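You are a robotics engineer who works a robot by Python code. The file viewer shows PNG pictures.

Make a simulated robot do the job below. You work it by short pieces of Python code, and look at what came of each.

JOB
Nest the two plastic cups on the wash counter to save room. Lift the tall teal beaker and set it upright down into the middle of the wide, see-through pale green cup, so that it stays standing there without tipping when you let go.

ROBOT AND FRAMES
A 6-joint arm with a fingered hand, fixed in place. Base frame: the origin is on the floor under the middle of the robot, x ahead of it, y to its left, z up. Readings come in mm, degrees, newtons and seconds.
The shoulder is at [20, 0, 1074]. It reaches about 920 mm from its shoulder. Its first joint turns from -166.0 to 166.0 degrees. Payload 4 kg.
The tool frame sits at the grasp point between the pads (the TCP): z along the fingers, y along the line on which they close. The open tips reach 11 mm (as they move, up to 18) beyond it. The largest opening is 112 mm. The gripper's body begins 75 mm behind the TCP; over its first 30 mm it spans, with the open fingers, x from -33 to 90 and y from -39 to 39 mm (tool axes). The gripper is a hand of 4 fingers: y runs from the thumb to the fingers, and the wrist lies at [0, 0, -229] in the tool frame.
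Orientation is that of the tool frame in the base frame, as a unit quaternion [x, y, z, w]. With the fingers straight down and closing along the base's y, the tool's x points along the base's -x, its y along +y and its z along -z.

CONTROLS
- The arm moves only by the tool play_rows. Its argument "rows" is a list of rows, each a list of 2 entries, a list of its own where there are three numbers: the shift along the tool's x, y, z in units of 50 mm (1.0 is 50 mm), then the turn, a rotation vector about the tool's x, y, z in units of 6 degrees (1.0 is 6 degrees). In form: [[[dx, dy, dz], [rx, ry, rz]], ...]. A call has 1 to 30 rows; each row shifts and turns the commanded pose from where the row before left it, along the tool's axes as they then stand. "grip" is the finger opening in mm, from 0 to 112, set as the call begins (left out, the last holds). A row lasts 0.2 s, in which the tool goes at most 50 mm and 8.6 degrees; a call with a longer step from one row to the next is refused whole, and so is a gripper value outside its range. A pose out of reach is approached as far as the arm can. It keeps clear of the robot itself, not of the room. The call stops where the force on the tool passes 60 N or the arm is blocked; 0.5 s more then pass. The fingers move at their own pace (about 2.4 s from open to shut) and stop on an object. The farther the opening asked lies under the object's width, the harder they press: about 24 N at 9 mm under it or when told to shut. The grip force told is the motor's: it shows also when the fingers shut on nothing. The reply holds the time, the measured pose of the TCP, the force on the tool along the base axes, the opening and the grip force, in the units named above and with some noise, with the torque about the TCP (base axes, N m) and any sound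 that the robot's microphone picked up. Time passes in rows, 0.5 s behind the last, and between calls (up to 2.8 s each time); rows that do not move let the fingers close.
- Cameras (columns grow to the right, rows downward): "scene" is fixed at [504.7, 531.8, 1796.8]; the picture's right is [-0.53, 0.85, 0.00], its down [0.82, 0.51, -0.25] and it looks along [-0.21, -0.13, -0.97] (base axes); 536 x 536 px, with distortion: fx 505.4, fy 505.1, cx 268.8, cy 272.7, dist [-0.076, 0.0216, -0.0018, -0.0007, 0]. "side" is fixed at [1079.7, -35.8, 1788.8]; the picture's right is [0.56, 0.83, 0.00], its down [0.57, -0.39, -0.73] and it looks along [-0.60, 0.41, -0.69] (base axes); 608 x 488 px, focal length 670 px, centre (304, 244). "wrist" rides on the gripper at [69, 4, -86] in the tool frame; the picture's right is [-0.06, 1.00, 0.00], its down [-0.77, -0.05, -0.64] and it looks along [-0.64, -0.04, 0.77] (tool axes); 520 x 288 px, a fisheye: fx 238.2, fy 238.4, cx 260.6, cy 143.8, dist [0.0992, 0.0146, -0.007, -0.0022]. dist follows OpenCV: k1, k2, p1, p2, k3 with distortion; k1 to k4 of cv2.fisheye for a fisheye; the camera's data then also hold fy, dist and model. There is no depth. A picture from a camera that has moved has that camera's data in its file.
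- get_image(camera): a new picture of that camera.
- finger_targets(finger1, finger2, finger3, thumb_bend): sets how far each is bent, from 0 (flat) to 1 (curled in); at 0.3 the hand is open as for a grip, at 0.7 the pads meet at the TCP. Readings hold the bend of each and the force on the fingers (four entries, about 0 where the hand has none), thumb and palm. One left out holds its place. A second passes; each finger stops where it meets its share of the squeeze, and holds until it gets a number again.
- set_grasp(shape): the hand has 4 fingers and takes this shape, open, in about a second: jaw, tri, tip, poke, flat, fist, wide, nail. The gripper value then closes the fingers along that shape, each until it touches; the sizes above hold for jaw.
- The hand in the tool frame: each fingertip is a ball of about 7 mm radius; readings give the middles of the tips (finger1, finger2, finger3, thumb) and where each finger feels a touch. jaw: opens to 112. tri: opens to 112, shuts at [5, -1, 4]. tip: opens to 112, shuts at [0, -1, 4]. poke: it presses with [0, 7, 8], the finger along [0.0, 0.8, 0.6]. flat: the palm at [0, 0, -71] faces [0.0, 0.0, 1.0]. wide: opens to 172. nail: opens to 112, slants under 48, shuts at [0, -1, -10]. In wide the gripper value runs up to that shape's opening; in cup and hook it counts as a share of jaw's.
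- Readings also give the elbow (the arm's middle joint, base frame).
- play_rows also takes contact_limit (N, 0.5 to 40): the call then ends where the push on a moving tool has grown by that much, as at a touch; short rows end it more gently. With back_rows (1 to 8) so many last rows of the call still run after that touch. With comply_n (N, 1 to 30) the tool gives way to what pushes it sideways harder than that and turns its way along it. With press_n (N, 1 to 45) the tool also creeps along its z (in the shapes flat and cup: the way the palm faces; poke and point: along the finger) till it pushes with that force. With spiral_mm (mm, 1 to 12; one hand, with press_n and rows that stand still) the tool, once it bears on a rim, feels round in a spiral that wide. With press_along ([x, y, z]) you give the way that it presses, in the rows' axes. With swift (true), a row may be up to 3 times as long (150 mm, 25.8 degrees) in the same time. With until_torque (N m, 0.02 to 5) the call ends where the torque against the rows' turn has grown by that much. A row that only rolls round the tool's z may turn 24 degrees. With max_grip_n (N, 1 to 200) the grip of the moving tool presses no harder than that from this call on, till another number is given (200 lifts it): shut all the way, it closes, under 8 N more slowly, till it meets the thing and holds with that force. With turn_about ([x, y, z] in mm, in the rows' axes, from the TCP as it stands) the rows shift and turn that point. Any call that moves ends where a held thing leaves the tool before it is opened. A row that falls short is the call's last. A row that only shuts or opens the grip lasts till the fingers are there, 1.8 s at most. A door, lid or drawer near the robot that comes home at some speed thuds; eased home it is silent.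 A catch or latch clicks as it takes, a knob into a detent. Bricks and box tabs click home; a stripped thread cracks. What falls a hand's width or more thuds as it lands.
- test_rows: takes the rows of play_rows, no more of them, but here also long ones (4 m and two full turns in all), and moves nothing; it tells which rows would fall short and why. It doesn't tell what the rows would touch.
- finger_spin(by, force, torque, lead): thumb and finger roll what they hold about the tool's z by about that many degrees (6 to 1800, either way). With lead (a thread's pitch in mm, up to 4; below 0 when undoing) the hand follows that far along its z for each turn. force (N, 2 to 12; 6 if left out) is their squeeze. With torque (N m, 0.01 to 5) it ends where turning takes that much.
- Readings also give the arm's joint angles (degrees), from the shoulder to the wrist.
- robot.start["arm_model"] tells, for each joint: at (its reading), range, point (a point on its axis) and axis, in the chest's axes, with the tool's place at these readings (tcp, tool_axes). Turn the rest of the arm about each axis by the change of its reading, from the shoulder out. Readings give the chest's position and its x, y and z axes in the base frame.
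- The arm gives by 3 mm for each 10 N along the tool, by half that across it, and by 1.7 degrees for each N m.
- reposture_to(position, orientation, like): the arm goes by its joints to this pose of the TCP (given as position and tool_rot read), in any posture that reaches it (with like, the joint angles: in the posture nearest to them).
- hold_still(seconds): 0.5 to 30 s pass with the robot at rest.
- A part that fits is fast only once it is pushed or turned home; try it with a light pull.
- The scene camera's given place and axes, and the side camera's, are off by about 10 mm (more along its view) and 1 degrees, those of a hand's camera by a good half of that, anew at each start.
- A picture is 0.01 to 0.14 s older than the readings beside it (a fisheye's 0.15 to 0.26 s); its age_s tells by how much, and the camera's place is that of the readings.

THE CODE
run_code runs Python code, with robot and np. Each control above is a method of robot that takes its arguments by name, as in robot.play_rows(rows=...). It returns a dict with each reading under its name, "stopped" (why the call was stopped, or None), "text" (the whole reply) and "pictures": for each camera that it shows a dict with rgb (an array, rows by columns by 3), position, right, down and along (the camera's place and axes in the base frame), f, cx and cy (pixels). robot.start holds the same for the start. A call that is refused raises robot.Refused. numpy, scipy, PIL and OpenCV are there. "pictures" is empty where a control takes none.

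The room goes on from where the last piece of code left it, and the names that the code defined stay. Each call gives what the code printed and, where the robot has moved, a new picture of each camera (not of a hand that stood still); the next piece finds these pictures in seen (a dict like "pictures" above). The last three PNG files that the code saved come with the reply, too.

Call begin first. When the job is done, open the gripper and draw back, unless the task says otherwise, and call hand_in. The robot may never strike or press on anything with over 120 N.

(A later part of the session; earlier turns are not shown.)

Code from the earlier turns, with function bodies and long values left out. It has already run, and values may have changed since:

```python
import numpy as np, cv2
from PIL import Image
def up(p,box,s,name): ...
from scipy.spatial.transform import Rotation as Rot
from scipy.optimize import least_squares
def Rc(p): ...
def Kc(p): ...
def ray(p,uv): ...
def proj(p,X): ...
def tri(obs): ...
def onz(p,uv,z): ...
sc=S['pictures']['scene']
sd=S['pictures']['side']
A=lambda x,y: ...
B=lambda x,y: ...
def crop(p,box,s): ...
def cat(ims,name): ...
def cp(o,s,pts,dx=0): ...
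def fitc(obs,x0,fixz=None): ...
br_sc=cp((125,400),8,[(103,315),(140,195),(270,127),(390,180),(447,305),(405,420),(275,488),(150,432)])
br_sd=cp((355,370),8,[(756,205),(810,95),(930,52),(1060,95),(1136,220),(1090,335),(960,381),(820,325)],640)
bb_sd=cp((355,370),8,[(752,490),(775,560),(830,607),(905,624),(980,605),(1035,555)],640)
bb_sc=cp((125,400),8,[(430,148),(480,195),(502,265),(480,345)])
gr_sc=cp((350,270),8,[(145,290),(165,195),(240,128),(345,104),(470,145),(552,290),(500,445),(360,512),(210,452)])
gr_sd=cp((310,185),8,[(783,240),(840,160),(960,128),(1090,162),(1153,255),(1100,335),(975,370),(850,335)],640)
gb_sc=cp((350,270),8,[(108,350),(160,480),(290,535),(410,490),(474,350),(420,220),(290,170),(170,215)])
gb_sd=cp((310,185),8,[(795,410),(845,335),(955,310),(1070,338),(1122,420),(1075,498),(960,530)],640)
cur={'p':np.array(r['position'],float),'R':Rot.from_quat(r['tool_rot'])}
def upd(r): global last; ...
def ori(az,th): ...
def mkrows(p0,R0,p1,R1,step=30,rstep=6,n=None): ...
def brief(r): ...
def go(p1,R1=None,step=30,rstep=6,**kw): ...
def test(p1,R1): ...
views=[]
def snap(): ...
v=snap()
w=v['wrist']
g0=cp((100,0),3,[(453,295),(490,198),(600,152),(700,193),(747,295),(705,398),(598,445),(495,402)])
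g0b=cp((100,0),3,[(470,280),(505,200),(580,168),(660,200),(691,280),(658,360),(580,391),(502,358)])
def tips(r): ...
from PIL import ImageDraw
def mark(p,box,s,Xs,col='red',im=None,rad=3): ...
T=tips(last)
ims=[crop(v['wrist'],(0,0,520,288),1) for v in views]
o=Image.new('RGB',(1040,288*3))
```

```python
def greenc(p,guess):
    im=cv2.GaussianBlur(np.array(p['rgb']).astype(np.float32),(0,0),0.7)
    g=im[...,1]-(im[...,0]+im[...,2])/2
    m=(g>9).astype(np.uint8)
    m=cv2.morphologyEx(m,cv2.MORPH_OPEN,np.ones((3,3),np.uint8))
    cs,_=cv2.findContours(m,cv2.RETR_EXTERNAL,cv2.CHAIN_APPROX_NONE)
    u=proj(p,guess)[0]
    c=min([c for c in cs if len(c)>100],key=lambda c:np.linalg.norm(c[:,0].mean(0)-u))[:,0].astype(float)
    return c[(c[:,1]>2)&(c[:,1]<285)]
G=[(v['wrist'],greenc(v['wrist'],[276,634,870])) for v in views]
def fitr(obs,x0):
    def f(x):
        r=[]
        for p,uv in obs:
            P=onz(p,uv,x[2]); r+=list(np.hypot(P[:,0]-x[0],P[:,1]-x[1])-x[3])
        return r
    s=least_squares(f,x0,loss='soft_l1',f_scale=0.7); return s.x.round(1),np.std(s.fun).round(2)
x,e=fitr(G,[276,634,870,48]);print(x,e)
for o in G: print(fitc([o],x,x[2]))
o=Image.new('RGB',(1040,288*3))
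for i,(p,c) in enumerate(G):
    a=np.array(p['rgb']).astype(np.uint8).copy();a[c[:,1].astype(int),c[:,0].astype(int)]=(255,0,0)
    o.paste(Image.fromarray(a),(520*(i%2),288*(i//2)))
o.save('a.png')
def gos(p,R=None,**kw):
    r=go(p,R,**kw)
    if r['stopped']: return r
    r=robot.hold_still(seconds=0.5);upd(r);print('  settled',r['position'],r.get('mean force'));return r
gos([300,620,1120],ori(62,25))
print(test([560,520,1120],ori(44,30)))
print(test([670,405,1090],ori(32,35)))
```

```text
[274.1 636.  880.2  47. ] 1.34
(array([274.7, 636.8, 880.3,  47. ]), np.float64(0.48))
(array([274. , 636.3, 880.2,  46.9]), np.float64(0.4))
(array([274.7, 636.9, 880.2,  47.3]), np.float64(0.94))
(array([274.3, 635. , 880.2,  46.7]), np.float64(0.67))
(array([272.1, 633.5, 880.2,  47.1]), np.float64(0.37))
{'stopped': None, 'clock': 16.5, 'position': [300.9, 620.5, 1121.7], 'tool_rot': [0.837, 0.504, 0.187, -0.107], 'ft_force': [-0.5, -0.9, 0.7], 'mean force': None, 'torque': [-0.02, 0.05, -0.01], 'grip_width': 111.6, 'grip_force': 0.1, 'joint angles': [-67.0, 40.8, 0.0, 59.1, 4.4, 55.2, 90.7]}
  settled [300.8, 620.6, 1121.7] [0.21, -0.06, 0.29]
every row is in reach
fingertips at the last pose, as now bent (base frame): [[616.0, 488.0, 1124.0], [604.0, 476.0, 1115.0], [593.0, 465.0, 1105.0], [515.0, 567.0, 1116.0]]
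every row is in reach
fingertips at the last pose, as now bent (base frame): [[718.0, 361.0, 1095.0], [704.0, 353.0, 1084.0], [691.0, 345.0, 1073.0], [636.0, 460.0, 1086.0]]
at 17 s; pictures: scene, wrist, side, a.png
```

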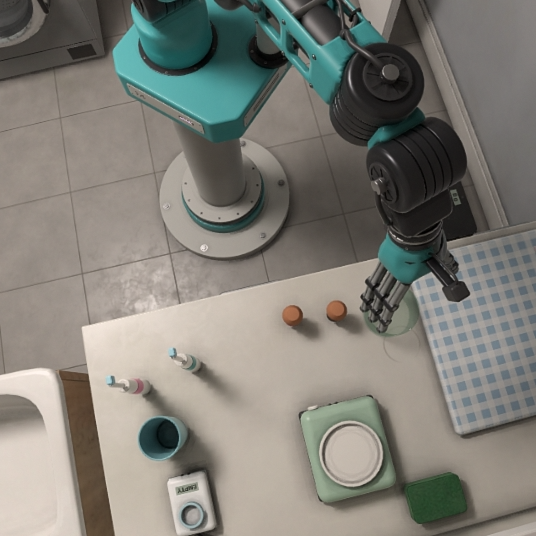

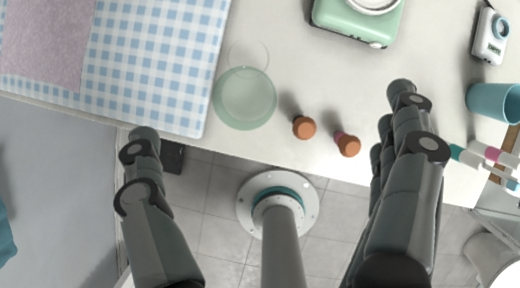

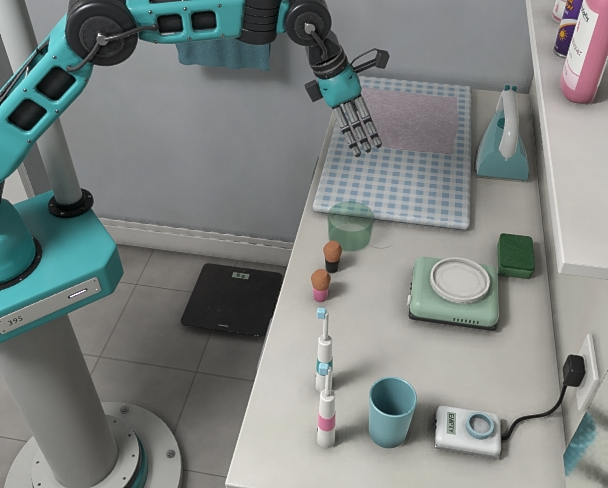

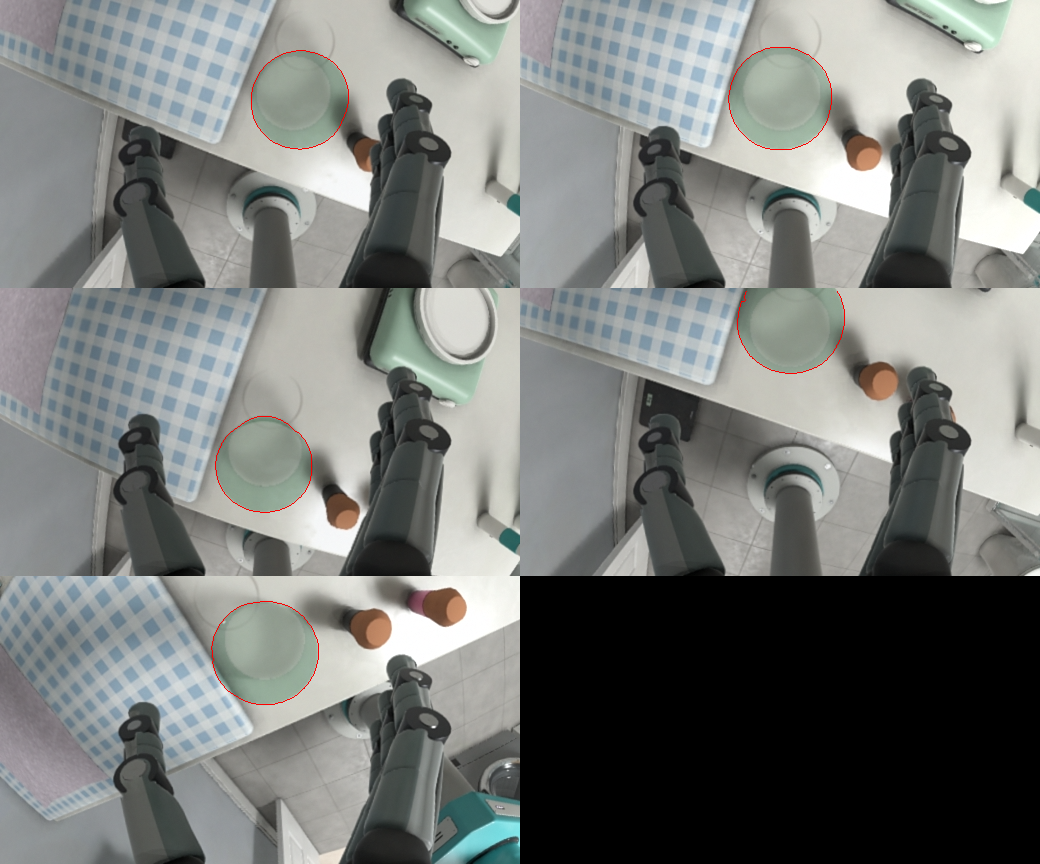

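```python
snap()
gos([560,540,1110],ori(44,30));snap()
gos([665,420,1100],ori(33,35));snap()
cat([crop(views[-2]['wrist'],(200,0,520,288),2),crop(views[-1]['wrist'],(120,0,440,288),2)],'a.png')
```

```text
{'stopped': None, 'clock': 19.4, 'position': [557.6, 538.1, 1108.9], 'tool_rot': [0.895, 0.363, 0.241, -0.098], 'ft_force': [0.0, -0.7, -0.9], 'mean force': None, 'torque': [0.01, -0.02, 0.01], 'grip_width': 111.6, 'grip_force': 0.0, 'joint angles': [-45.4, 57.2, 0.0, 30.0, 1.2, 62.7, 90.1]}
  settled [557.8, 538.0, 1109.1] [-0.17, 0.07, 0.23]
{'stopped': None, 'clock': 21.4, 'position': [663.9, 420.8, 1098.3], 'tool_rot': [0.916, 0.268, 0.286, -0.085], 'ft_force': [-0.6, -1.0, -0.2], 'mean force': None, 'torque': [0.0, 0.01, 0.0], 'grip_width': 111.6, 'grip_force': 0.1, 'joint angles': [-33.2, 54.0, 0.0, 40.5, 0.1, 50.8, 90.4]}
  settled [664.3, 420.5, 1098.2] [0.03, 0.15, -0.52]
at 22 s; pictures: scene, wrist, side, a.png
```

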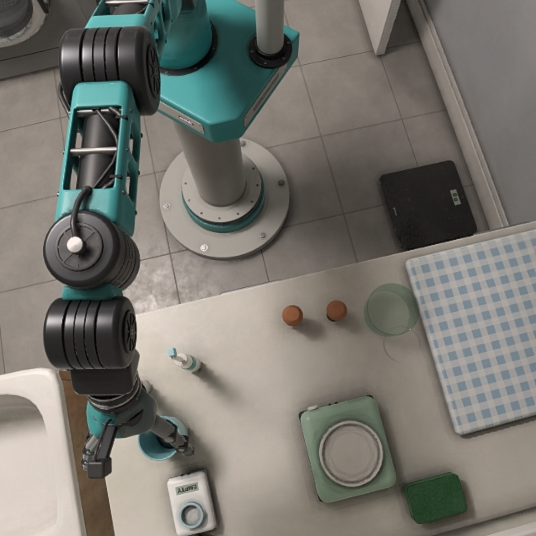

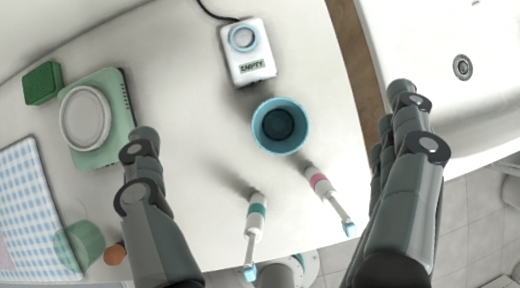

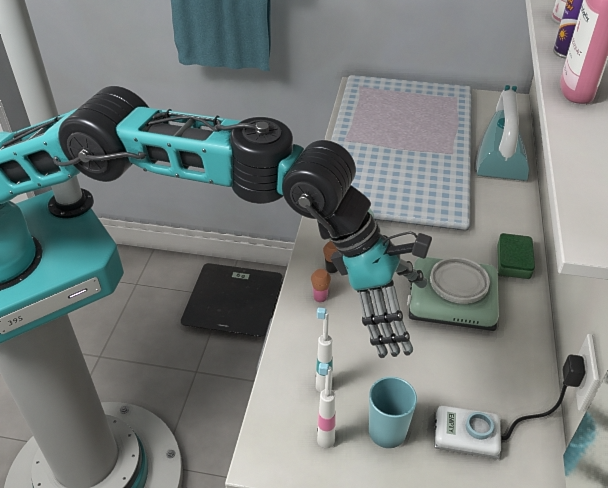

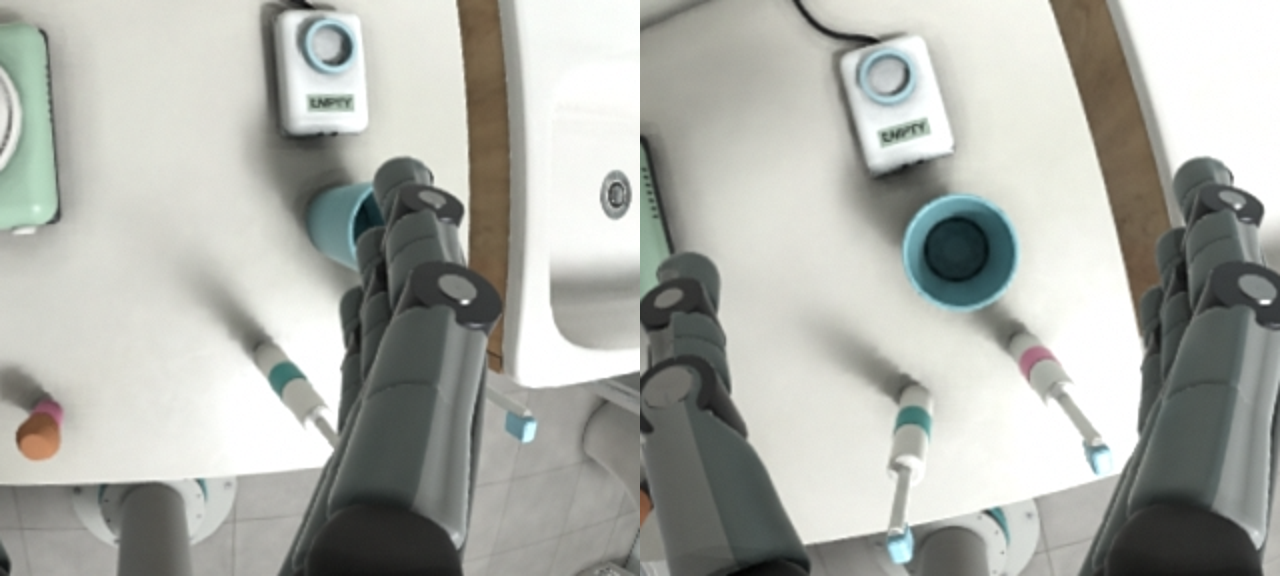

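```python
for p,az,th in [([660,345,1100],29,35),([700,470,1100],35,45)]:
    t=test(p,ori(az,th)).split('\n')[0];print(t)
    if not t.startswith('every'):continue
    gos(p,ori(az,th));snap()
print(len(views))
cat([crop(views[-2]['wrist'],(120,0,440,288),2),crop(views[-1]['wrist'],(120,0,440,288),2)],'a.png')
cat([crop(views[5]['wrist'],(420,60,520,220),4)],'b.png')
```

```text
every row is in reach
{'stopped': None, 'clock': 22.9, 'position': [661.5, 347.0, 1102.4], 'tool_rot': [0.922, 0.242, 0.29, -0.078], 'ft_force': [-0.3, 0.3, -0.6], 'mean force': None, 'torque': [-0.01, -0.01, -0.02], 'grip_width': 111.6, 'grip_force': 0.1, 'joint angles': [-27.9, 44.0, 0.0, 60.3, -1.4, 40.7, 89.6]}
  settled [661.6, 347.3, 1102.3] [0.3, -0.27, 0.24]
every row is in reach
{'stopped': None, 'clock': 24.8, 'position': [700.0, 467.7, 1096.3], 'tool_rot': [0.882, 0.276, 0.366, -0.11], 'ft_force': [-0.4, -1.0, 0.0], 'mean force': None, 'torque': [-0.01, 0.01, 0.01], 'grip_width': 111.6, 'grip_force': 0.0, 'joint angles': [-34.7, 63.0, 0.0, 26.2, 0.5, 45.8, 89.4]}
  settled [700.2, 467.3, 1096.7] [-0.37, 0.33, 0.04]
10
at 25 s; pictures: scene, wrist, side, a.png, b.png
```

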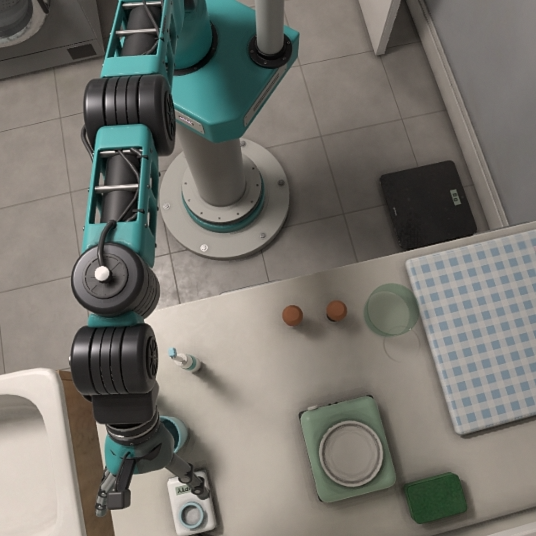

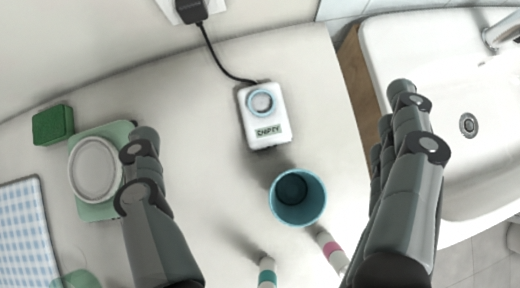

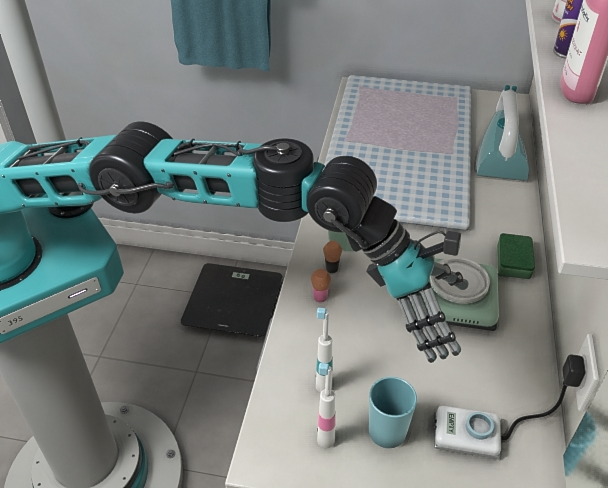

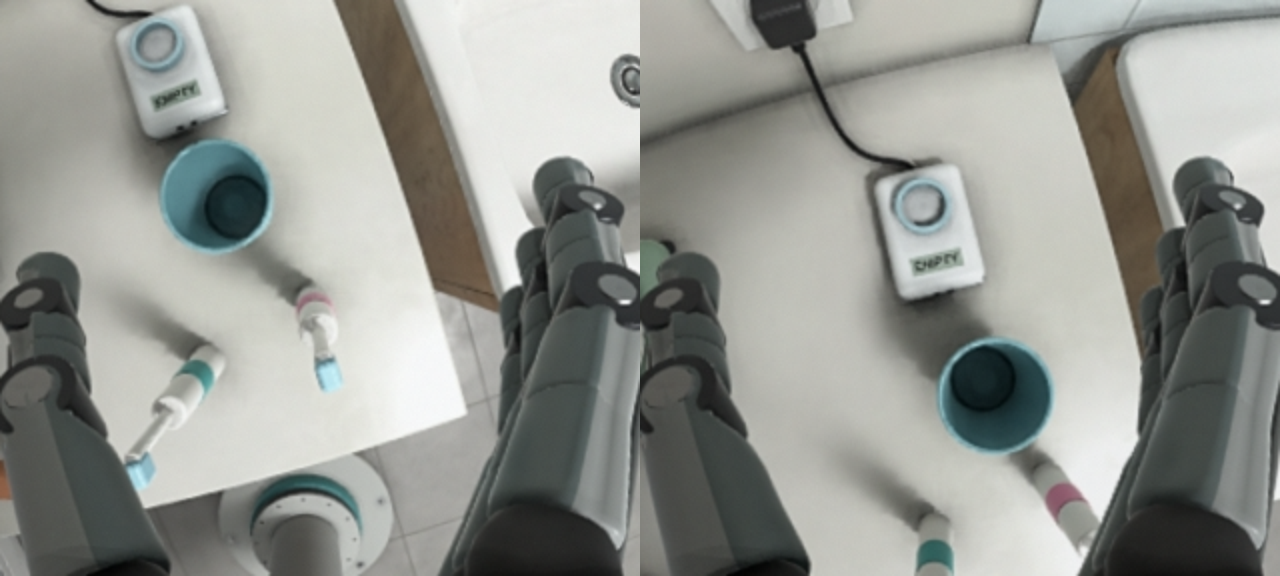

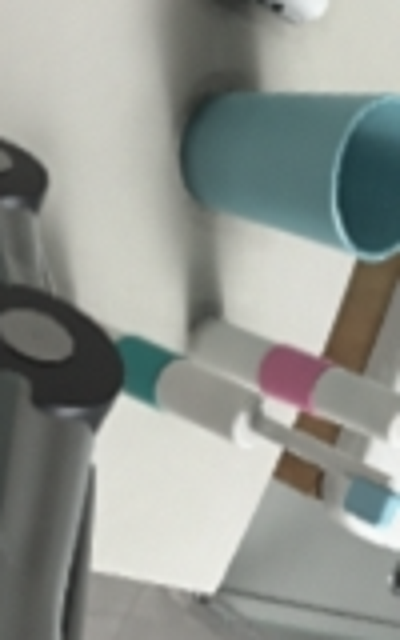

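```python
def tealc(p,guess):
    im=cv2.GaussianBlur(np.array(p['rgb']).astype(np.float32),(0,0),0.6)
    g=(im[...,1]+im[...,2])/2-im[...,0]
    m=(g>22).astype(np.uint8)
    m=cv2.morphologyEx(m,cv2.MORPH_CLOSE,np.ones((3,3),np.uint8))
    cs,_=cv2.findContours(m,cv2.RETR_EXTERNAL,cv2.CHAIN_APPROX_NONE)
    u=proj(p,guess)[0]
    c=min([c for c in cs if len(c)>100],key=lambda c:np.linalg.norm(c[:,0].mean(0)-u))[:,0].astype(float)
    return c
W=[v['wrist'] for v in views]
Bo=[(W[i],tealc(W[i],[680,405,915])) for i in (7,8,9)]
xb,e=fitr(Bo,[680,405,915,36]);print(xb,e)
for o in Bo: print(fitc([o],xb,xb[2]))
c=lambda o,s,x,y,dx=0:cp(o,s,[(x,y)],dx)[0]
h1=[(W[7],c((120,0),2,900,545,640)),(W[8],c((120,0),2,139,472)),(W[5],c((420,60),4,372,500))]
h2=[(W[7],c((120,0),2,1098,457,640)),(W[8],c((120,0),2,329,375)),(W[6],c((200,0),2,520,426))]
ring=[(W[7],c((120,0),2,887,74,640)),(W[8],c((120,0),2,156,42)),(W[9],c((120,0),2,922,205,640)),(W[6],c((200,0),2,329,44))]
corner=[(W[8],c((120,0),2,467,414)),(W[5],c((420,60),4,215,597))]
for n,o in [('h1',h1),('h2',h2),('ring',ring),('corner',corner)]:
    X,e=tri(o);print(n,X.round(1),np.round(e,1))
ib=[(W[7],c((120,0),2,956,249,640)),(W[8],c((120,0),2,237,208)),(W[9],c((120,0),2,982,378,640))]
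print('inner bottom',tri(ib))
```

```text
[675.9 406.6 914.3  35.8] 0.65
(array([ 676.7,  407.2, 2122.4,   36. ]), np.float64(0.34))
(array([675.8, 406.3, 914.3,  35.8]), np.float64(0.51))
(array([675.4, 406.3, 914.3,  35.7]), np.float64(0.36))
h1 [ 543.7  366.5 1008.4] [0.9 1.8 2.6]
h2 [ 627.8  309.  1008.6] [0.8 1.3 0.9]
ring [766.3 518.6 854.5] [0.7 0.8 1.6 1.4]
corner [607.2 146.8 816. ] [0.8 0.8]
inner bottom (array([676.742763  , 406.63555471, 811.34087117]), [1.1571410167444924, 0.6215950601025835, 0.549139043147119])
at 25 s; pictures: none, as the robot has not moved
```

```python
def corr(p,x):
    q=dict(p);q['position']=p['position']+x[:3];Rr=Rot.from_rotvec(np.radians(x[3:]))
    for k in('right','down','along'):q[k]=Rr.apply(p[k])
    return q
gc=np.array([274.1,636,880.2]);bc=np.array([676,406.5,915])
T0=tips(views[0]['read'])
known=[bc,gc,[543.7,366.5,1008.4],[627.8,309,1008.6],[766.3,518.6,854.5],T0[0],T0[1],T0[2]]
us_sc=[A(240,565),A(937,177),A(277,307),A(91,391),A(333,796),c((360,240),6,270,480),c((360,240),6,215,432),c((360,240),6,163,386)]
us_sd=[B(369,680),B(243,138),B(153,428),B(161,597),B(631,762),c((300,100),6,1020,458,600),c((300,100),6,964,485,600),c((300,100),6,909,512,600)]
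cal={}
for n,p,us in [('scene',sc,us_sc),('side',sd,us_sd)]:
    s=least_squares(lambda x:np.r_[(proj(corr(p,x),known)-np.array(us)).ravel(),x[:3]/12,x[3:]/1.0],np.zeros(6))
    cal[n]=s.x;print(n,s.x.round(2),s.fun.round(1))
def cc(v,n):return corr(v[n],cal[n])
def t2b(r,P):return np.array(r['position'])+Rot.from_quat(r['tool_rot']).apply(np.array(P,float))
grid=[[x,0,z] for x in(-70,-60,-50,-40) for z in(-80,-100,-120,-140,-160,-180,-200)]
ims=[]
for i,box in[(0,(285,50,385,200)),(5,(280,10,380,160)),(9,(340,190,440,340))]:
    v=views[i];ims.append(mark(cc(v,'side'),box,5,t2b(v['read'],grid),rad=2))
cat(ims,'a.png')
```

```text
scene [ 5.33  5.53 -5.19 -0.43 -1.05 -0.03] [-0.8 -0.7 -1.3  1.5 -0.5  1.3  0.5 -0.1  0.3 -0.4 -0.1 -0.8  0.5 -0.3
  1.3 -0.4  0.4  0.5 -0.4 -0.4 -1.  -0. ]
side [ 8.01 -1.83  1.58 -0.08  0.15 -0.1 ] [-0.6 -0.   0.1  1.2  1.   1.3 -0.1 -0.7 -0.   0.3 -0.7 -0.5 -0.  -0.5
  0.3 -0.9  0.7 -0.2  0.1 -0.1  0.2 -0.1]
at 25 s; pictures: a.png
```

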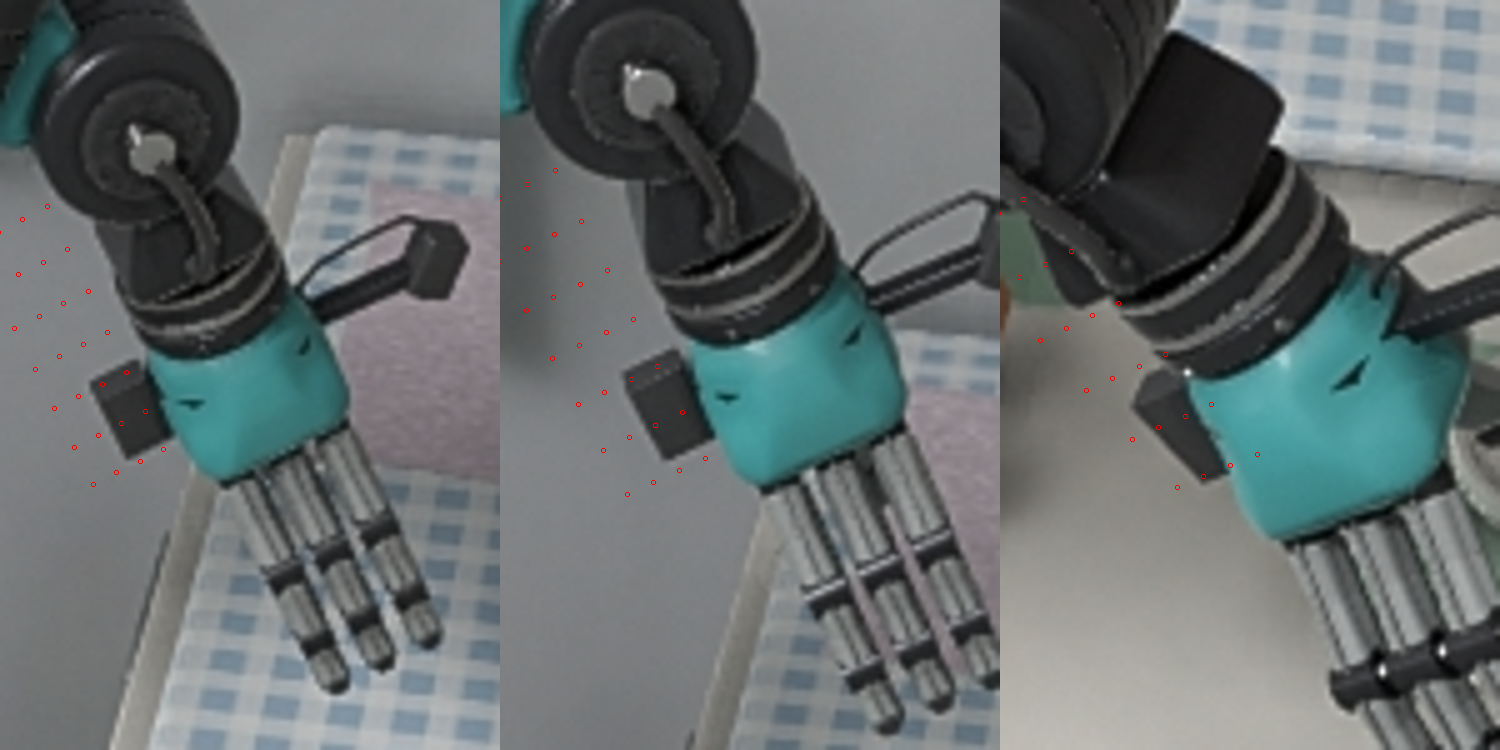

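```python
def sdbox(P,lo,hi):
    lo=np.array(lo);hi=np.array(hi);return np.linalg.norm(np.maximum(np.maximum(lo-P,P-hi),0),axis=1)
def sdcyl(P,R,z0,z1):
    a=np.maximum(np.hypot(P[:,0],P[:,1])-R,0);b=np.maximum(np.maximum(z0-P[:,2],P[:,2]-z1),0);return np.hypot(a,b)
def handd(P):
    Q=P-[0,0,-229]
    d=[sdbox(P,[-33,-39,-120],[33,39,-70]),sdbox(P,[-57,-12,-122],[-30,12,-83]),sdcyl(P,40,-200,-116),sdbox(P,[-28,20,-75],[28,72,11]),sdbox(P,[-10,-74,-75],[10,-20,11]),
       sdcyl(Q[:,[0,2,1]],48,-55,55)]
    return np.min(d,axis=0)
def brushpts(h):
    h=np.array(h);b=h[:2]+9*np.array([.707,.707]);P=[];R=[]
    for z in np.arange(815,960,8):P.append([*b,z]);R.append(15)
    for z in np.arange(960,1018,5):P.append([*b,z]);R.append(5)
    for z in(1003,1013):P.append([*h[:2],z]);R.append(9)
    return np.array(P),np.array(R)
BR=[brushpts([543.7,366.5,1008]),brushpts([627.8,309,1008])]
def clear(p,R):return [float((handd(R.inv().apply(P-np.array(p)))-rr).min().round()) for P,rr in BR]
for th in(22,24,26):
    for az in(15,20,25,30,35,40):
        R=ori(az,th);p=np.array([676,406.5,898]);w=p+R.apply([0,0,-229])
        print(th,az,'wrist dist',np.linalg.norm(w-[20,0,1074]).round(),np.min([clear(p+[0,0,dz],R) for dz in range(0,120,10)],axis=0), 'at +40/+80:',[np.linalg.norm(w+[0,0,dz]-[20,0,1074]).round() for dz in(40,80)])
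```

```text
22 15 wrist dist 691.0 [26. -4.] at +40/+80: [np.float64(694.0), np.float64(700.0)]
22 20 wrist dist 689.0 [26.  2.] at +40/+80: [np.float64(692.0), np.float64(698.0)]
22 25 wrist dist 688.0 [26.  7.] at +40/+80: [np.float64(691.0), np.float64(696.0)]
22 30 wrist dist 687.0 [28. 13.] at +40/+80: [np.float64(690.0), np.float64(696.0)]
22 35 wrist dist 687.0 [32. 11.] at +40/+80: [np.float64(690.0), np.float64(696.0)]
22 40 wrist dist 688.0 [37. 11.] at +40/+80: [np.float64(691.0), np.float64(697.0)]
24 15 wrist dist 684.0 [22. -5.] at +40/+80: [np.float64(687.0), np.float64(692.0)]
24 20 wrist dist 682.0 [22. -0.] at +40/+80: [np.float64(685.0), np.float64(690.0)]
24 25 wrist dist 680.0 [22.  6.] at +40/+80: [np.float64(683.0), np.float64(689.0)]
24 30 wrist dist 679.0 [25. 10.] at +40/+80: [np.float64(683.0), np.float64(688.0)]
24 35 wrist dist 680.0 [29.  9.] at +40/+80: [np.float64(683.0), np.float64(688.0)]
24 40 wrist dist 680.0 [35.  7.] at +40/+80: [np.float64(684.0), np.float64(689.0)]
26 15 wrist dist 677.0 [18. -7.] at +40/+80: [np.float64(680.0), np.float64(685.0)]
26 20 wrist dist 674.0 [18. -2.] at +40/+80: [np.float64(677.0), np.float64(683.0)]
26 25 wrist dist 673.0 [18.  4.] at +40/+80: [np.float64(676.0), np.float64(681.0)]
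26 30 wrist dist 672.0 [22.  8.] at +40/+80: [np.float64(675.0), np.float64(680.0)]
26 35 wrist dist 672.0 [27.  6.] at +40/+80: [np.float64(675.0), np.float64(680.0)]
26 40 wrist dist 673.0 [33.  4.] at +40/+80: [np.float64(676.0), np.float64(681.0)]
at 25 s; pictures: none, as the robot has not moved
```

```python
def sdcap(P,a,b,r):
    a=np.array(a,float);b=np.array(b,float);t=np.clip((P-a)@(b-a)/((b-a)@(b-a)),0,1);return np.linalg.norm(P-a-t[:,None]*(b-a),axis=1)-r
def handd(P):
    Q=P-[0,0,-229]
    d=[sdbox(P,[-33,-39,-120],[33,39,-70]),sdbox(P,[-57,-12,-122],[-30,12,-83]),sdcyl(P,40,-200,-116),sdcyl(Q[:,[0,2,1]],48,-55,55)]
    for x,s in[(19,1),(0,1),(-19,1),(0,-1)]:
        d+=[sdcap(P,[x,27*s,-72],[x,53*s,-35],11),sdcap(P,[x,53*s,-35],[x,63*s,4],10)]
    return np.min(d,axis=0)
for th in(24,27,30,35):
    for az in(-20,-10,0,5,10,15,20,25,30):
        R=ori(az,th);p=np.array([676,406.5,898]);w=p+R.apply([0,0,-229])
        wd=np.linalg.norm(w-[20,0,1074])
        if wd<692:print(th,az,'wrist dist',wd.round(),'final',clear(p,R),'descent',np.min([clear(p+[0,0,dz],R) for dz in range(0,120,10)],axis=0),test(p,R).split('\n')[0][:90])
```

```text
24 5 wrist dist 691.0 final [22.0, 13.0] descent [22. 13.] would fall short: row 10 (row 10: the arm is stretched; short by 16.0 mm and 3.0 degrees; 
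24 10 wrist dist 687.0 final [22.0, 13.0] descent [22. 13.] every row is in reach
24 15 wrist dist 684.0 final [22.0, 15.0] descent [22. 14.] every row is in reach
24 20 wrist dist 682.0 final [22.0, 17.0] descent [22. 17.] every row is in reach
24 25 wrist dist 680.0 final [22.0, 14.0] descent [22. 14.] every row is in reach
24 30 wrist dist 679.0 final [25.0, 10.0] descent [25. 10.] every row is in reach
27 0 wrist dist 686.0 final [20.0, 13.0] descent [20. 13.] would fall short: row 10 (row 10: the arm is stretched; short by 9.0 mm and 2.0 degrees; n
27 5 wrist dist 681.0 final [17.0, 12.0] descent [17. 12.] every row is in reach
27 10 wrist dist 677.0 final [16.0, 12.0] descent [16. 12.] every row is in reach
27 15 wrist dist 673.0 final [16.0, 14.0] descent [16. 13.] every row is in reach
27 20 wrist dist 671.0 final [16.0, 16.0] descent [16. 16.] every row is in reach
27 25 wrist dist 669.0 final [17.0, 12.0] descent [17. 12.] every row is in reach
27 30 wrist dist 668.0 final [20.0, 8.0] descent [20.  8.] every row is in reach
30 -10 wrist dist 691.0 final [25.0, 11.0] descent [25. 11.] would fall short: row 9, 10 (row 9: the arm is stretched; short by 20.0 mm and 5.0 degrees
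30 0 wrist dist 677.0 final [16.0, 13.0] descent [16. 13.] every row is in reach
30 5 wrist dist 672.0 final [11.0, 12.0] descent [11. 12.] every row is in reach
30 10 wrist dist 667.0 final [10.0, 11.0] descent [10. 11.] every row is in reach
30 15 wrist dist 663.0 final [9.0, 13.0] descent [ 9. 13.] every row is in reach
30 20 wrist dist 660.0 final [10.0, 14.0] descent [10. 14.] every row is in reach
30 25 wrist dist 659.0 final [11.0, 11.0] descent [11. 11.] every row is in reach
30 30 wrist dist 658.0 final [16.0, 5.0] descent [16.  5.] every row is in reach
35 -10 wrist dist 680.0 final [17.0, 11.0] descent [17. 11.] would fall short: row 10 (row 10: the arm is stretched; short by 9.0 mm and 2.0 degrees; n
35 0 wrist dist 664.0 final [4.0, 12.0] descent [ 4. 12.] every row is in reach
35 5 wrist dist 657.0 final [-1.0, 11.0] descent [-1. 11.] every row is in reach
35 10 wrist dist 652.0 final [-4.0, 11.0] descent [-4. 10.] every row is in reach
35 15 wrist dist 647.0 final [-5.0, 11.0] descent [-5. 11.] every row is in reach
35 20 wrist dist 644.0 final [-4.0, 13.0] descent [-4. 13.] every row is in reach
35 25 wrist dist 642.0 final [-1.0, 11.0] descent [-1. 11.] every row is in reach
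35 30 wrist dist 641.0 final [4.0, 4.0] descent [4. 4.] every row is in reach
at 25 s; pictures: scene, wrist, side
```

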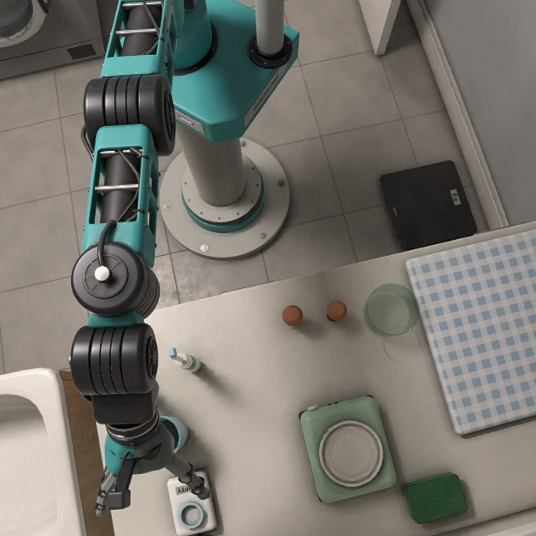

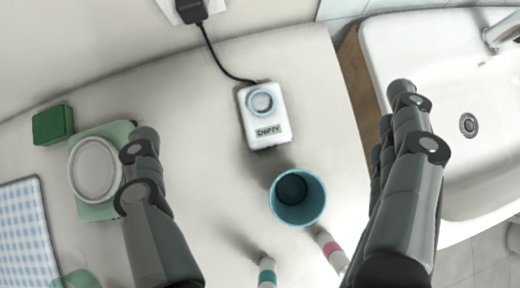

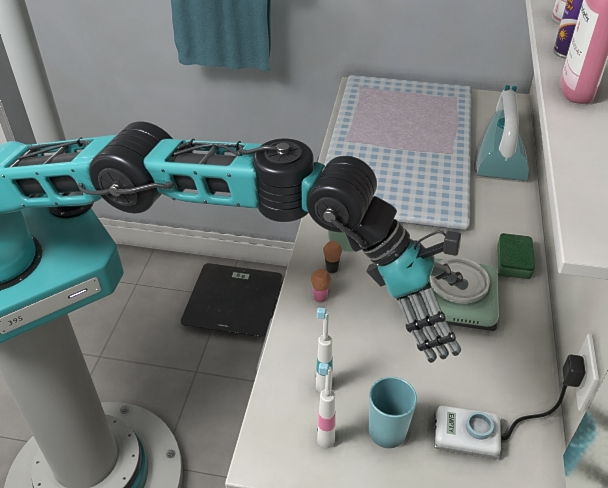

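```python
scc=corr(sc,cal['scene']);sdc=corr(sd,cal['side'])
for n,o,x0 in [('br',[(scc,br_sc),(sdc,br_sd)],[676,406,915,36]),('bb',[(scc,bb_sc),(sdc,bb_sd)],[676,406,810,31]),('gr',[(scc,gr_sc),(sdc,gr_sd)],[274,636,880,47]),('gb',[(scc,gb_sc),(sdc,gb_sd)],[274,636,810,44])]:
    print(n,fitc(o,x0))
def path(wps,step=20,rstep=4):
    rows=[];p,R=cur['p'],cur['R']
    for p1,R1 in wps:
        rows+=mkrows(p,R,p1,R1,step,rstep);p,R=np.array(p1,float),R1
    return rows
wps=[([672,412,1070],ori(22,35)),([674,407,1020],ori(20,29)),([674,406,980],ori(20,26))]
rows=path(wps);print(len(rows),robot.test_rows(rows=rows)['text'])
p,R=cur['p'],cur['R']
for d,t in rows:
    p=p+R.apply(np.array(d)*50);R=R*Rot.from_rotvec(np.radians(np.array(t)*6));print(p.round(),clear(p,R))
```

```text
br (array([676.8, 407.1, 916.1,  36.4]), np.float64(0.49))
bb (array([675.7, 406.9, 815.2,  30.2]), np.float64(0.47))
gr (array([268.3, 638.2, 879.7,  47.6]), np.float64(1.07))
gb (array([269.2, 638.2, 819.8,  44.4]), np.float64(1.03))
11 every row is in reach
fingertips at the last pose, as now bent (base frame): [[714.0, 355.0, 986.0], [698.0, 349.0, 977.0], [682.0, 343.0, 969.0], [653.0, 468.0, 980.0]]
[ 695.  456. 1091.] [115.0, 114.0]
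[ 689.  445. 1086.] [108.0, 100.0]
[ 683.  434. 1081.] [102.0, 86.0]
[ 678.  423. 1075.] [96.0, 71.0]
[ 672.  412. 1070.] [91.0, 57.0]
[ 673.  410. 1053.] [79.0, 47.0]
[ 673.  409. 1037.] [68.0, 39.0]
[ 674.  407. 1020.] [58.0, 32.0]
[ 674.  407. 1007.] [49.0, 27.0]
[674. 406. 993.] [42.0, 24.0]
[674. 406. 980.] [38.0, 24.0]
at 25 s; pictures: scene, wrist, side
```

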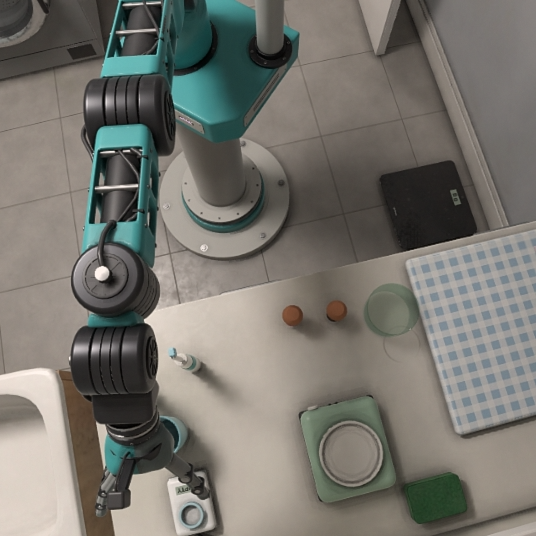

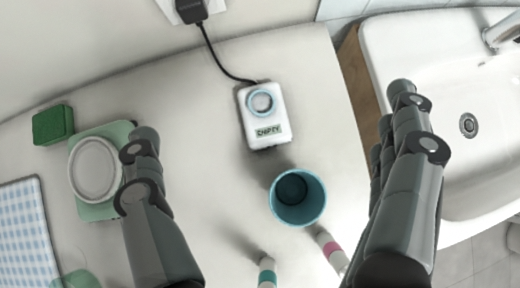

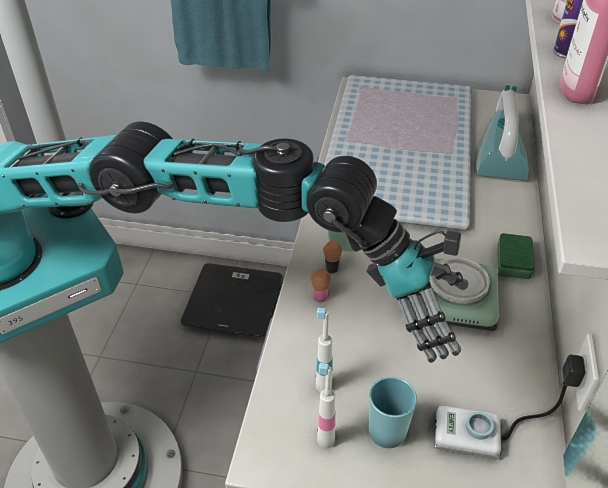

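```python
gos([672,412,1070],ori(22,35),step=15,rstep=3,grip=102)
gos([674,407,1020],ori(20,29),step=10,rstep=2)
gos([674,406,980],ori(20,26),step=8,rstep=2)
v=snap()
def circ(c,R,n=24):
    t=np.linspace(0,2*np.pi,n,endpoint=False);return np.c_[c[0]+R*np.cos(t),c[1]+R*np.sin(t),np.full(n,c[2])]
w=v['wrist'];o=(w,tealc(w,bc));Bo.append(o)
print(fitc([o],xb,915),fitr(Bo,xb))
im=mark(w,(100,20,460,260),3,circ(bc,36));mark(w,(100,20,460,260),3,tips(last),'yellow',im).save('a.png')
cat([crop(v['side'],(270,250,470,470),4)],'b.png')
print(last['text'])
```

```text
{'stopped': None, 'clock': 26.9, 'position': [673.1, 413.1, 1072.4], 'tool_rot': [0.936, 0.184, 0.295, -0.06], 'ft_force': [-0.8, 0.8, 0.1], 'mean force': None, 'torque': [0.0, 0.0, -0.01], 'grip_width': 101.3, 'grip_force': 0.2, 'joint angles': [-35.6, 55.5, 0.0, 42.3, 11.0, 47.4, 93.0]}
  settled [673.2, 413.1, 1072.6] [-0.09, -0.15, 0.13]
{'stopped': None, 'clock': 29.0, 'position': [674.5, 406.8, 1020.0], 'tool_rot': [0.953, 0.166, 0.249, -0.043], 'ft_force': [0.1, -0.2, 0.0], 'mean force': None, 'torque': [0.01, -0.01, -0.02], 'grip_width': 101.3, 'grip_force': 0.1, 'joint angles': [-35.4, 61.6, 0.0, 36.8, 12.5, 52.6, 93.7]}
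  settled [674.5, 406.7, 1020.2] [0.17, -0.15, -0.36]
{'stopped': None, 'clock': 30.9, 'position': [672.2, 407.3, 980.2], 'tool_rot': [0.96, 0.171, 0.219, -0.041], 'ft_force': [0.1, 0.7, -1.2], 'mean force': None, 'torque': [-0.01, 0.02, -0.01], 'grip_width': 101.3, 'grip_force': 0.1, 'joint angles': [-34.8, 65.8, 0.0, 33.9, 10.6, 54.8, 94.6]}
  settled [672.3, 407.3, 980.7] [0.08, 0.12, 0.19]
(array([673.5, 406.3, 914.3,  35.5]), np.float64(0.27)) (array([675.2, 406.5, 917.1,  35.3]), np.float64(0.98))
clock: 31.4
position: [672.3, 407.3, 980.7]
tool_rot: [0.96, 0.171, 0.219, -0.042]
ft_force: [-0.6, -0.2, 0.0]
mean force: [0.08, 0.12, 0.19]
torque: [0.02, 0.0, -0.03]
grip_width: 101.3
grip_force: 0.0
shape: jaw
bend: [0.34, 0.34, 0.34, 0.34]
finger forces: [0.1, 0.0, 0.0, 0.1, 0.0, 0.0]
fingertips: [[18.8, 57.4, 3.9], [0.0, 57.8, 3.3], [-18.3, 57.9, 3.7], [0.6, -59.3, 3.7]]
joint angles: [-34.8, 65.8, 0.0, 33.9, 10.5, 54.8, 94.6]
elbow: [326.5, 212.0, 1198.6]
chest position: [0.1, -0.4, 1074.6]
chest axes: [[1.0, 0.0, 0.0], [0.0, 1.0, 0.0], [0.0, 0.0, 1.0]]
at 31 s; pictures: scene, wrist, side, a.png, b.png
```

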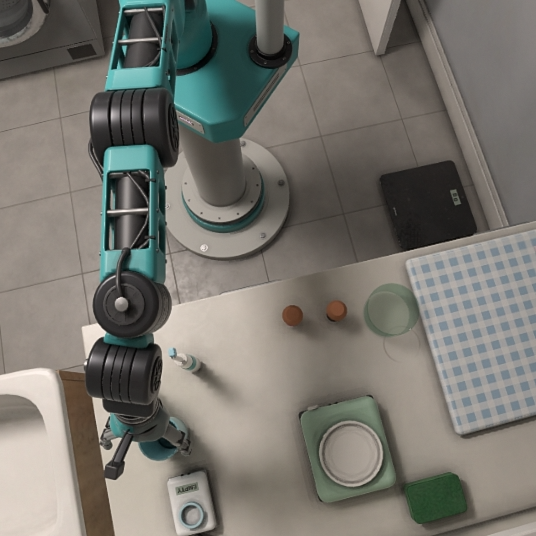

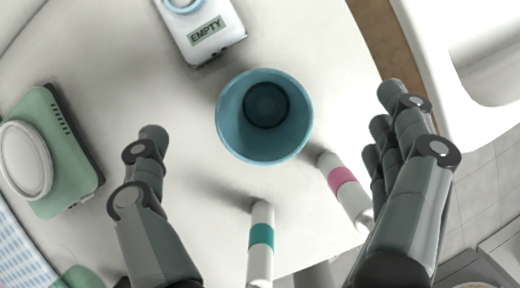

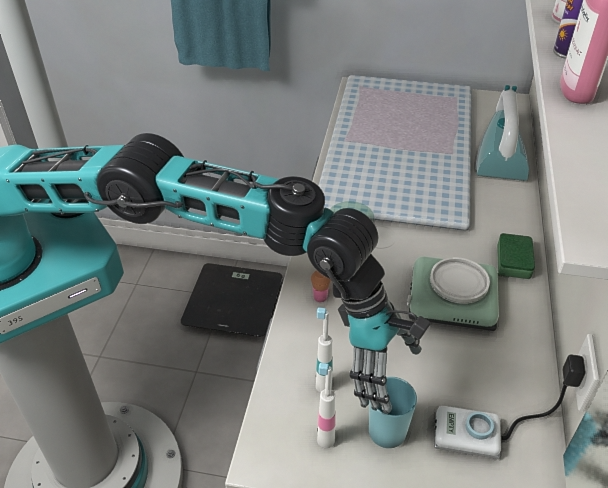

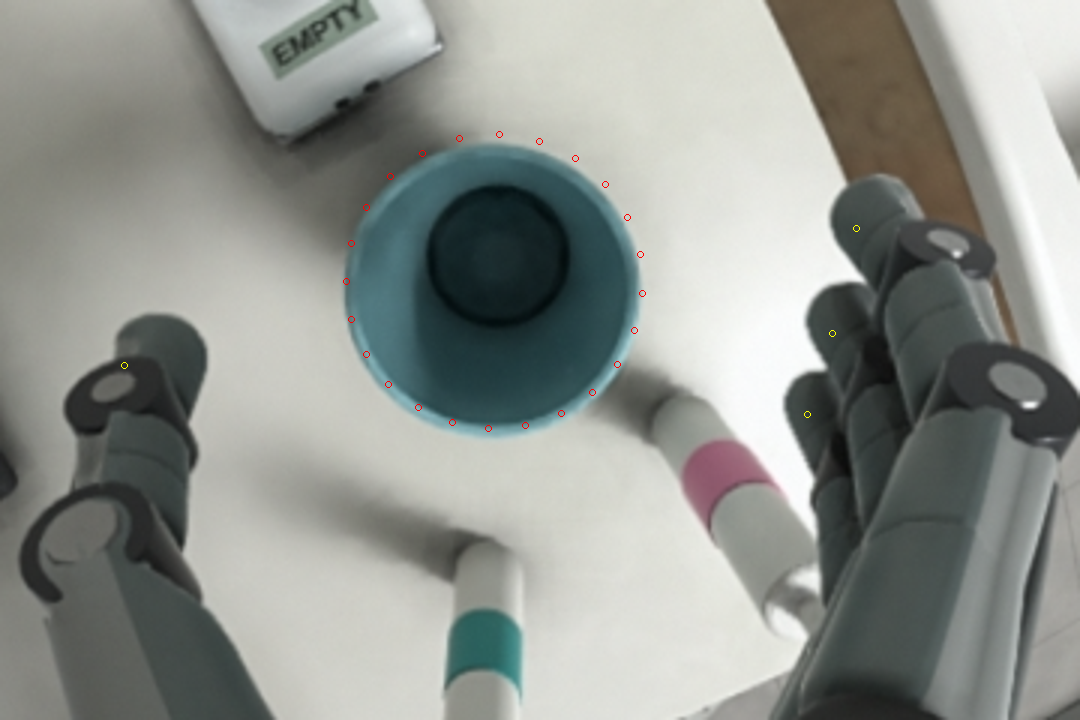

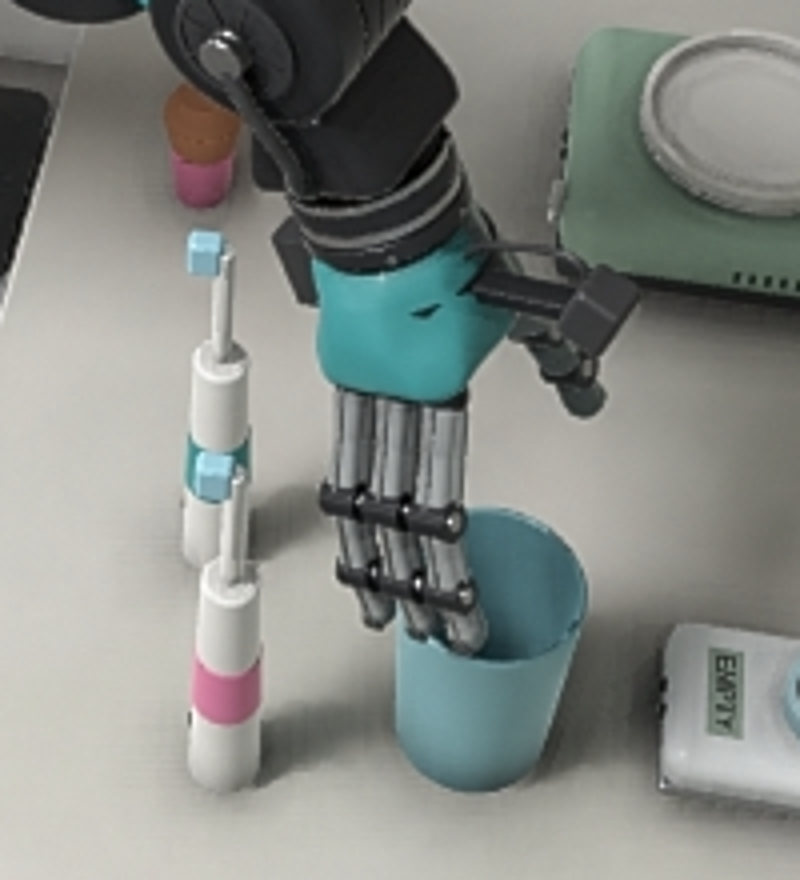

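```python
def wcorr(p,x):
    R0=Rc(p).T
    q=dict(p);q['position']=p['position']+R0@x[:3];R1=R0@Rot.from_rotvec(np.radians(x[3:])).as_matrix()
    q['right'],q['down'],q['along']=R1.T
    return q
Go=G+[(W[5],greenc(W[5],gc))]
tipobs=[(views[-1],[(0,c((100,20),3,876,219)),(1,c((100,20),3,846,322)),(3,c((100,20),3,163,358))]),
        (views[0],[(0,c((100,0),3,905,280)),(3,c((100,0),3,134,420))])]
T9=[(views[0],'scene',[c((360,240),6,270,480),c((360,240),6,215,432),c((360,240),6,163,386)]),(views[0],'side',[c((300,100),6,1020,458,600),c((300,100),6,964,485,600),c((300,100),6,909,512,600)]),
    (views[-1],'side',[c((270,250),4,466,632),c((270,250),4,422,620),c((270,250),4,376,608)])]
def cres(p,uv,x,wt):
    P=onz(p,uv,x[2]);dist=np.linalg.norm(np.array(x[:3])-p['position'])
    return (np.hypot(P[:,0]-x[0],P[:,1]-x[1])-x[3])/(dist/p['f'])*wt
def F(x):
    m,cs_,cd_=x[:6],x[6:12],x[12:18];g,b=x[18:22],x[22:26];H=x[26:35].reshape(3,3);gb_,bb_=x[35:37],x[37:39]
    s_,d_=corr(sc,cs_),corr(sd,cd_);r=[m[:3]/6,m[3:]/.6,cs_[:3]/12,cs_[3:],cd_[:3]/12,cd_[3:]]
    for p,uv in Go:u=uv[::10];r.append(cres(wcorr(p,m),u,g,np.sqrt(4/len(u))))
    for p,uv in Bo:u=uv[::10];r.append(cres(wcorr(p,m),u,b,np.sqrt(4/len(u))))
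    for p,u,y in[(s_,br_sc,b),(d_,br_sd,b),(s_,gr_sc,g),(d_,gr_sd,g)]:r.append(cres(p,u,y+[0,0,0,.7],.7))
    for p,u,y in[(s_,bb_sc,[*b[:2],*bb_]),(d_,bb_sd,[*b[:2],*bb_]),(s_,gb_sc,[*g[:2],*gb_]),(d_,gb_sd,[*g[:2],*gb_])]:r.append(cres(p,u,y,.7))
    for X,o,i in zip(H,[h1,h2,ring],[2,3,4]):
        for p,u in o:r.append((proj(wcorr(p,m),X)[0]-u)/1.5)
        r+= [proj(s_,X)[0]-us_sc[i],proj(d_,X)[0]-us_sd[i]]
    for v,l in tipobs:
        for i,u in l:r.append((proj(wcorr(v['wrist'],m),tips(v['read'])[i])[0]-u)/2)
    for v,n,us in T9:r.append((proj(s_ if n=='scene' else d_,tips(v['read'])[:3])-np.array(us)).ravel()/1.2)
    return np.concatenate(r)
x0=np.r_[np.zeros(6),cal['scene'],cal['side'],gc,47,bc,36,543.7,366.5,1008.4,627.8,309,1008.6,766.3,518.6,854.5,812,44,812,30]
s=least_squares(F,x0);X=s.x
np.set_printoptions(suppress=True)
print('mount',X[:6].round(2));print(X[6:12].round(1),X[12:18].round(1));print('green',X[18:22].round(1),'beaker',X[22:26].round(1));print(X[26:35].reshape(3,3).round(1),X[35:].round(1),np.std(s.fun))
M=X[:6];cal['scene']=X[6:12];cal['side']=X[12:18]
for p,u in Go:print(fitc([(wcorr(p,M),u)],X[18:22],X[20]))
for p,u in Bo:print(fitc([(wcorr(p,M),u)],X[22:26],X[24]))
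w=wcorr(views[-1]['wrist'],M)
im=mark(w,(100,20,460,260),3,circ(X[22:25],X[25]));mark(w,(100,20,460,260),3,tips(last),'yellow',im).save('a.png')
```

```text
mount [-4.39  1.06 -3.13 -0.18 -0.24  0.04]
[  0.1   3.7 -13.5  -0.2  -1.2  -0. ] [-6.7  9.8 -0.9 -0.1 -0.3  0.1]
green [269.6 637.9 882.7  47.2] beaker [671.6 410.8 920.5  35.3]
[[ 538.4  369.8 1011.6]
 [ 623.9  313.  1012.1]
 [ 760.5  521.2  861.2]] [823.   43.8 821.8  30. ] 0.360887479487257
(array([269.6, 637.9, 882.7,  47.2]), np.float64(0.49))
(array([268.9, 637.7, 884.9,  47.1]), np.float64(0.41))
(array([269.2, 637.7, 882.8,  47.6]), np.float64(0.96))
(array([269.4, 636.6, 882.7,  46.9]), np.float64(0.66))
(array([270.3, 638.4, 882.7,  47.3]), np.float64(0.37))
(array([270.4, 638.2, 882.7,  47. ]), np.float64(0.58))
(array([672.4, 411.2, 920.5,  35.6]), np.float64(0.34))
(array([671.8, 409.8, 920.5,  35.5]), np.float64(0.51))
(array([670.7, 410.3, 920.5,  35.4]), np.float64(0.36))
(array([671.6, 410.8, 920.2,  35.1]), np.float64(0.27))
at 31 s; pictures: a.png
```

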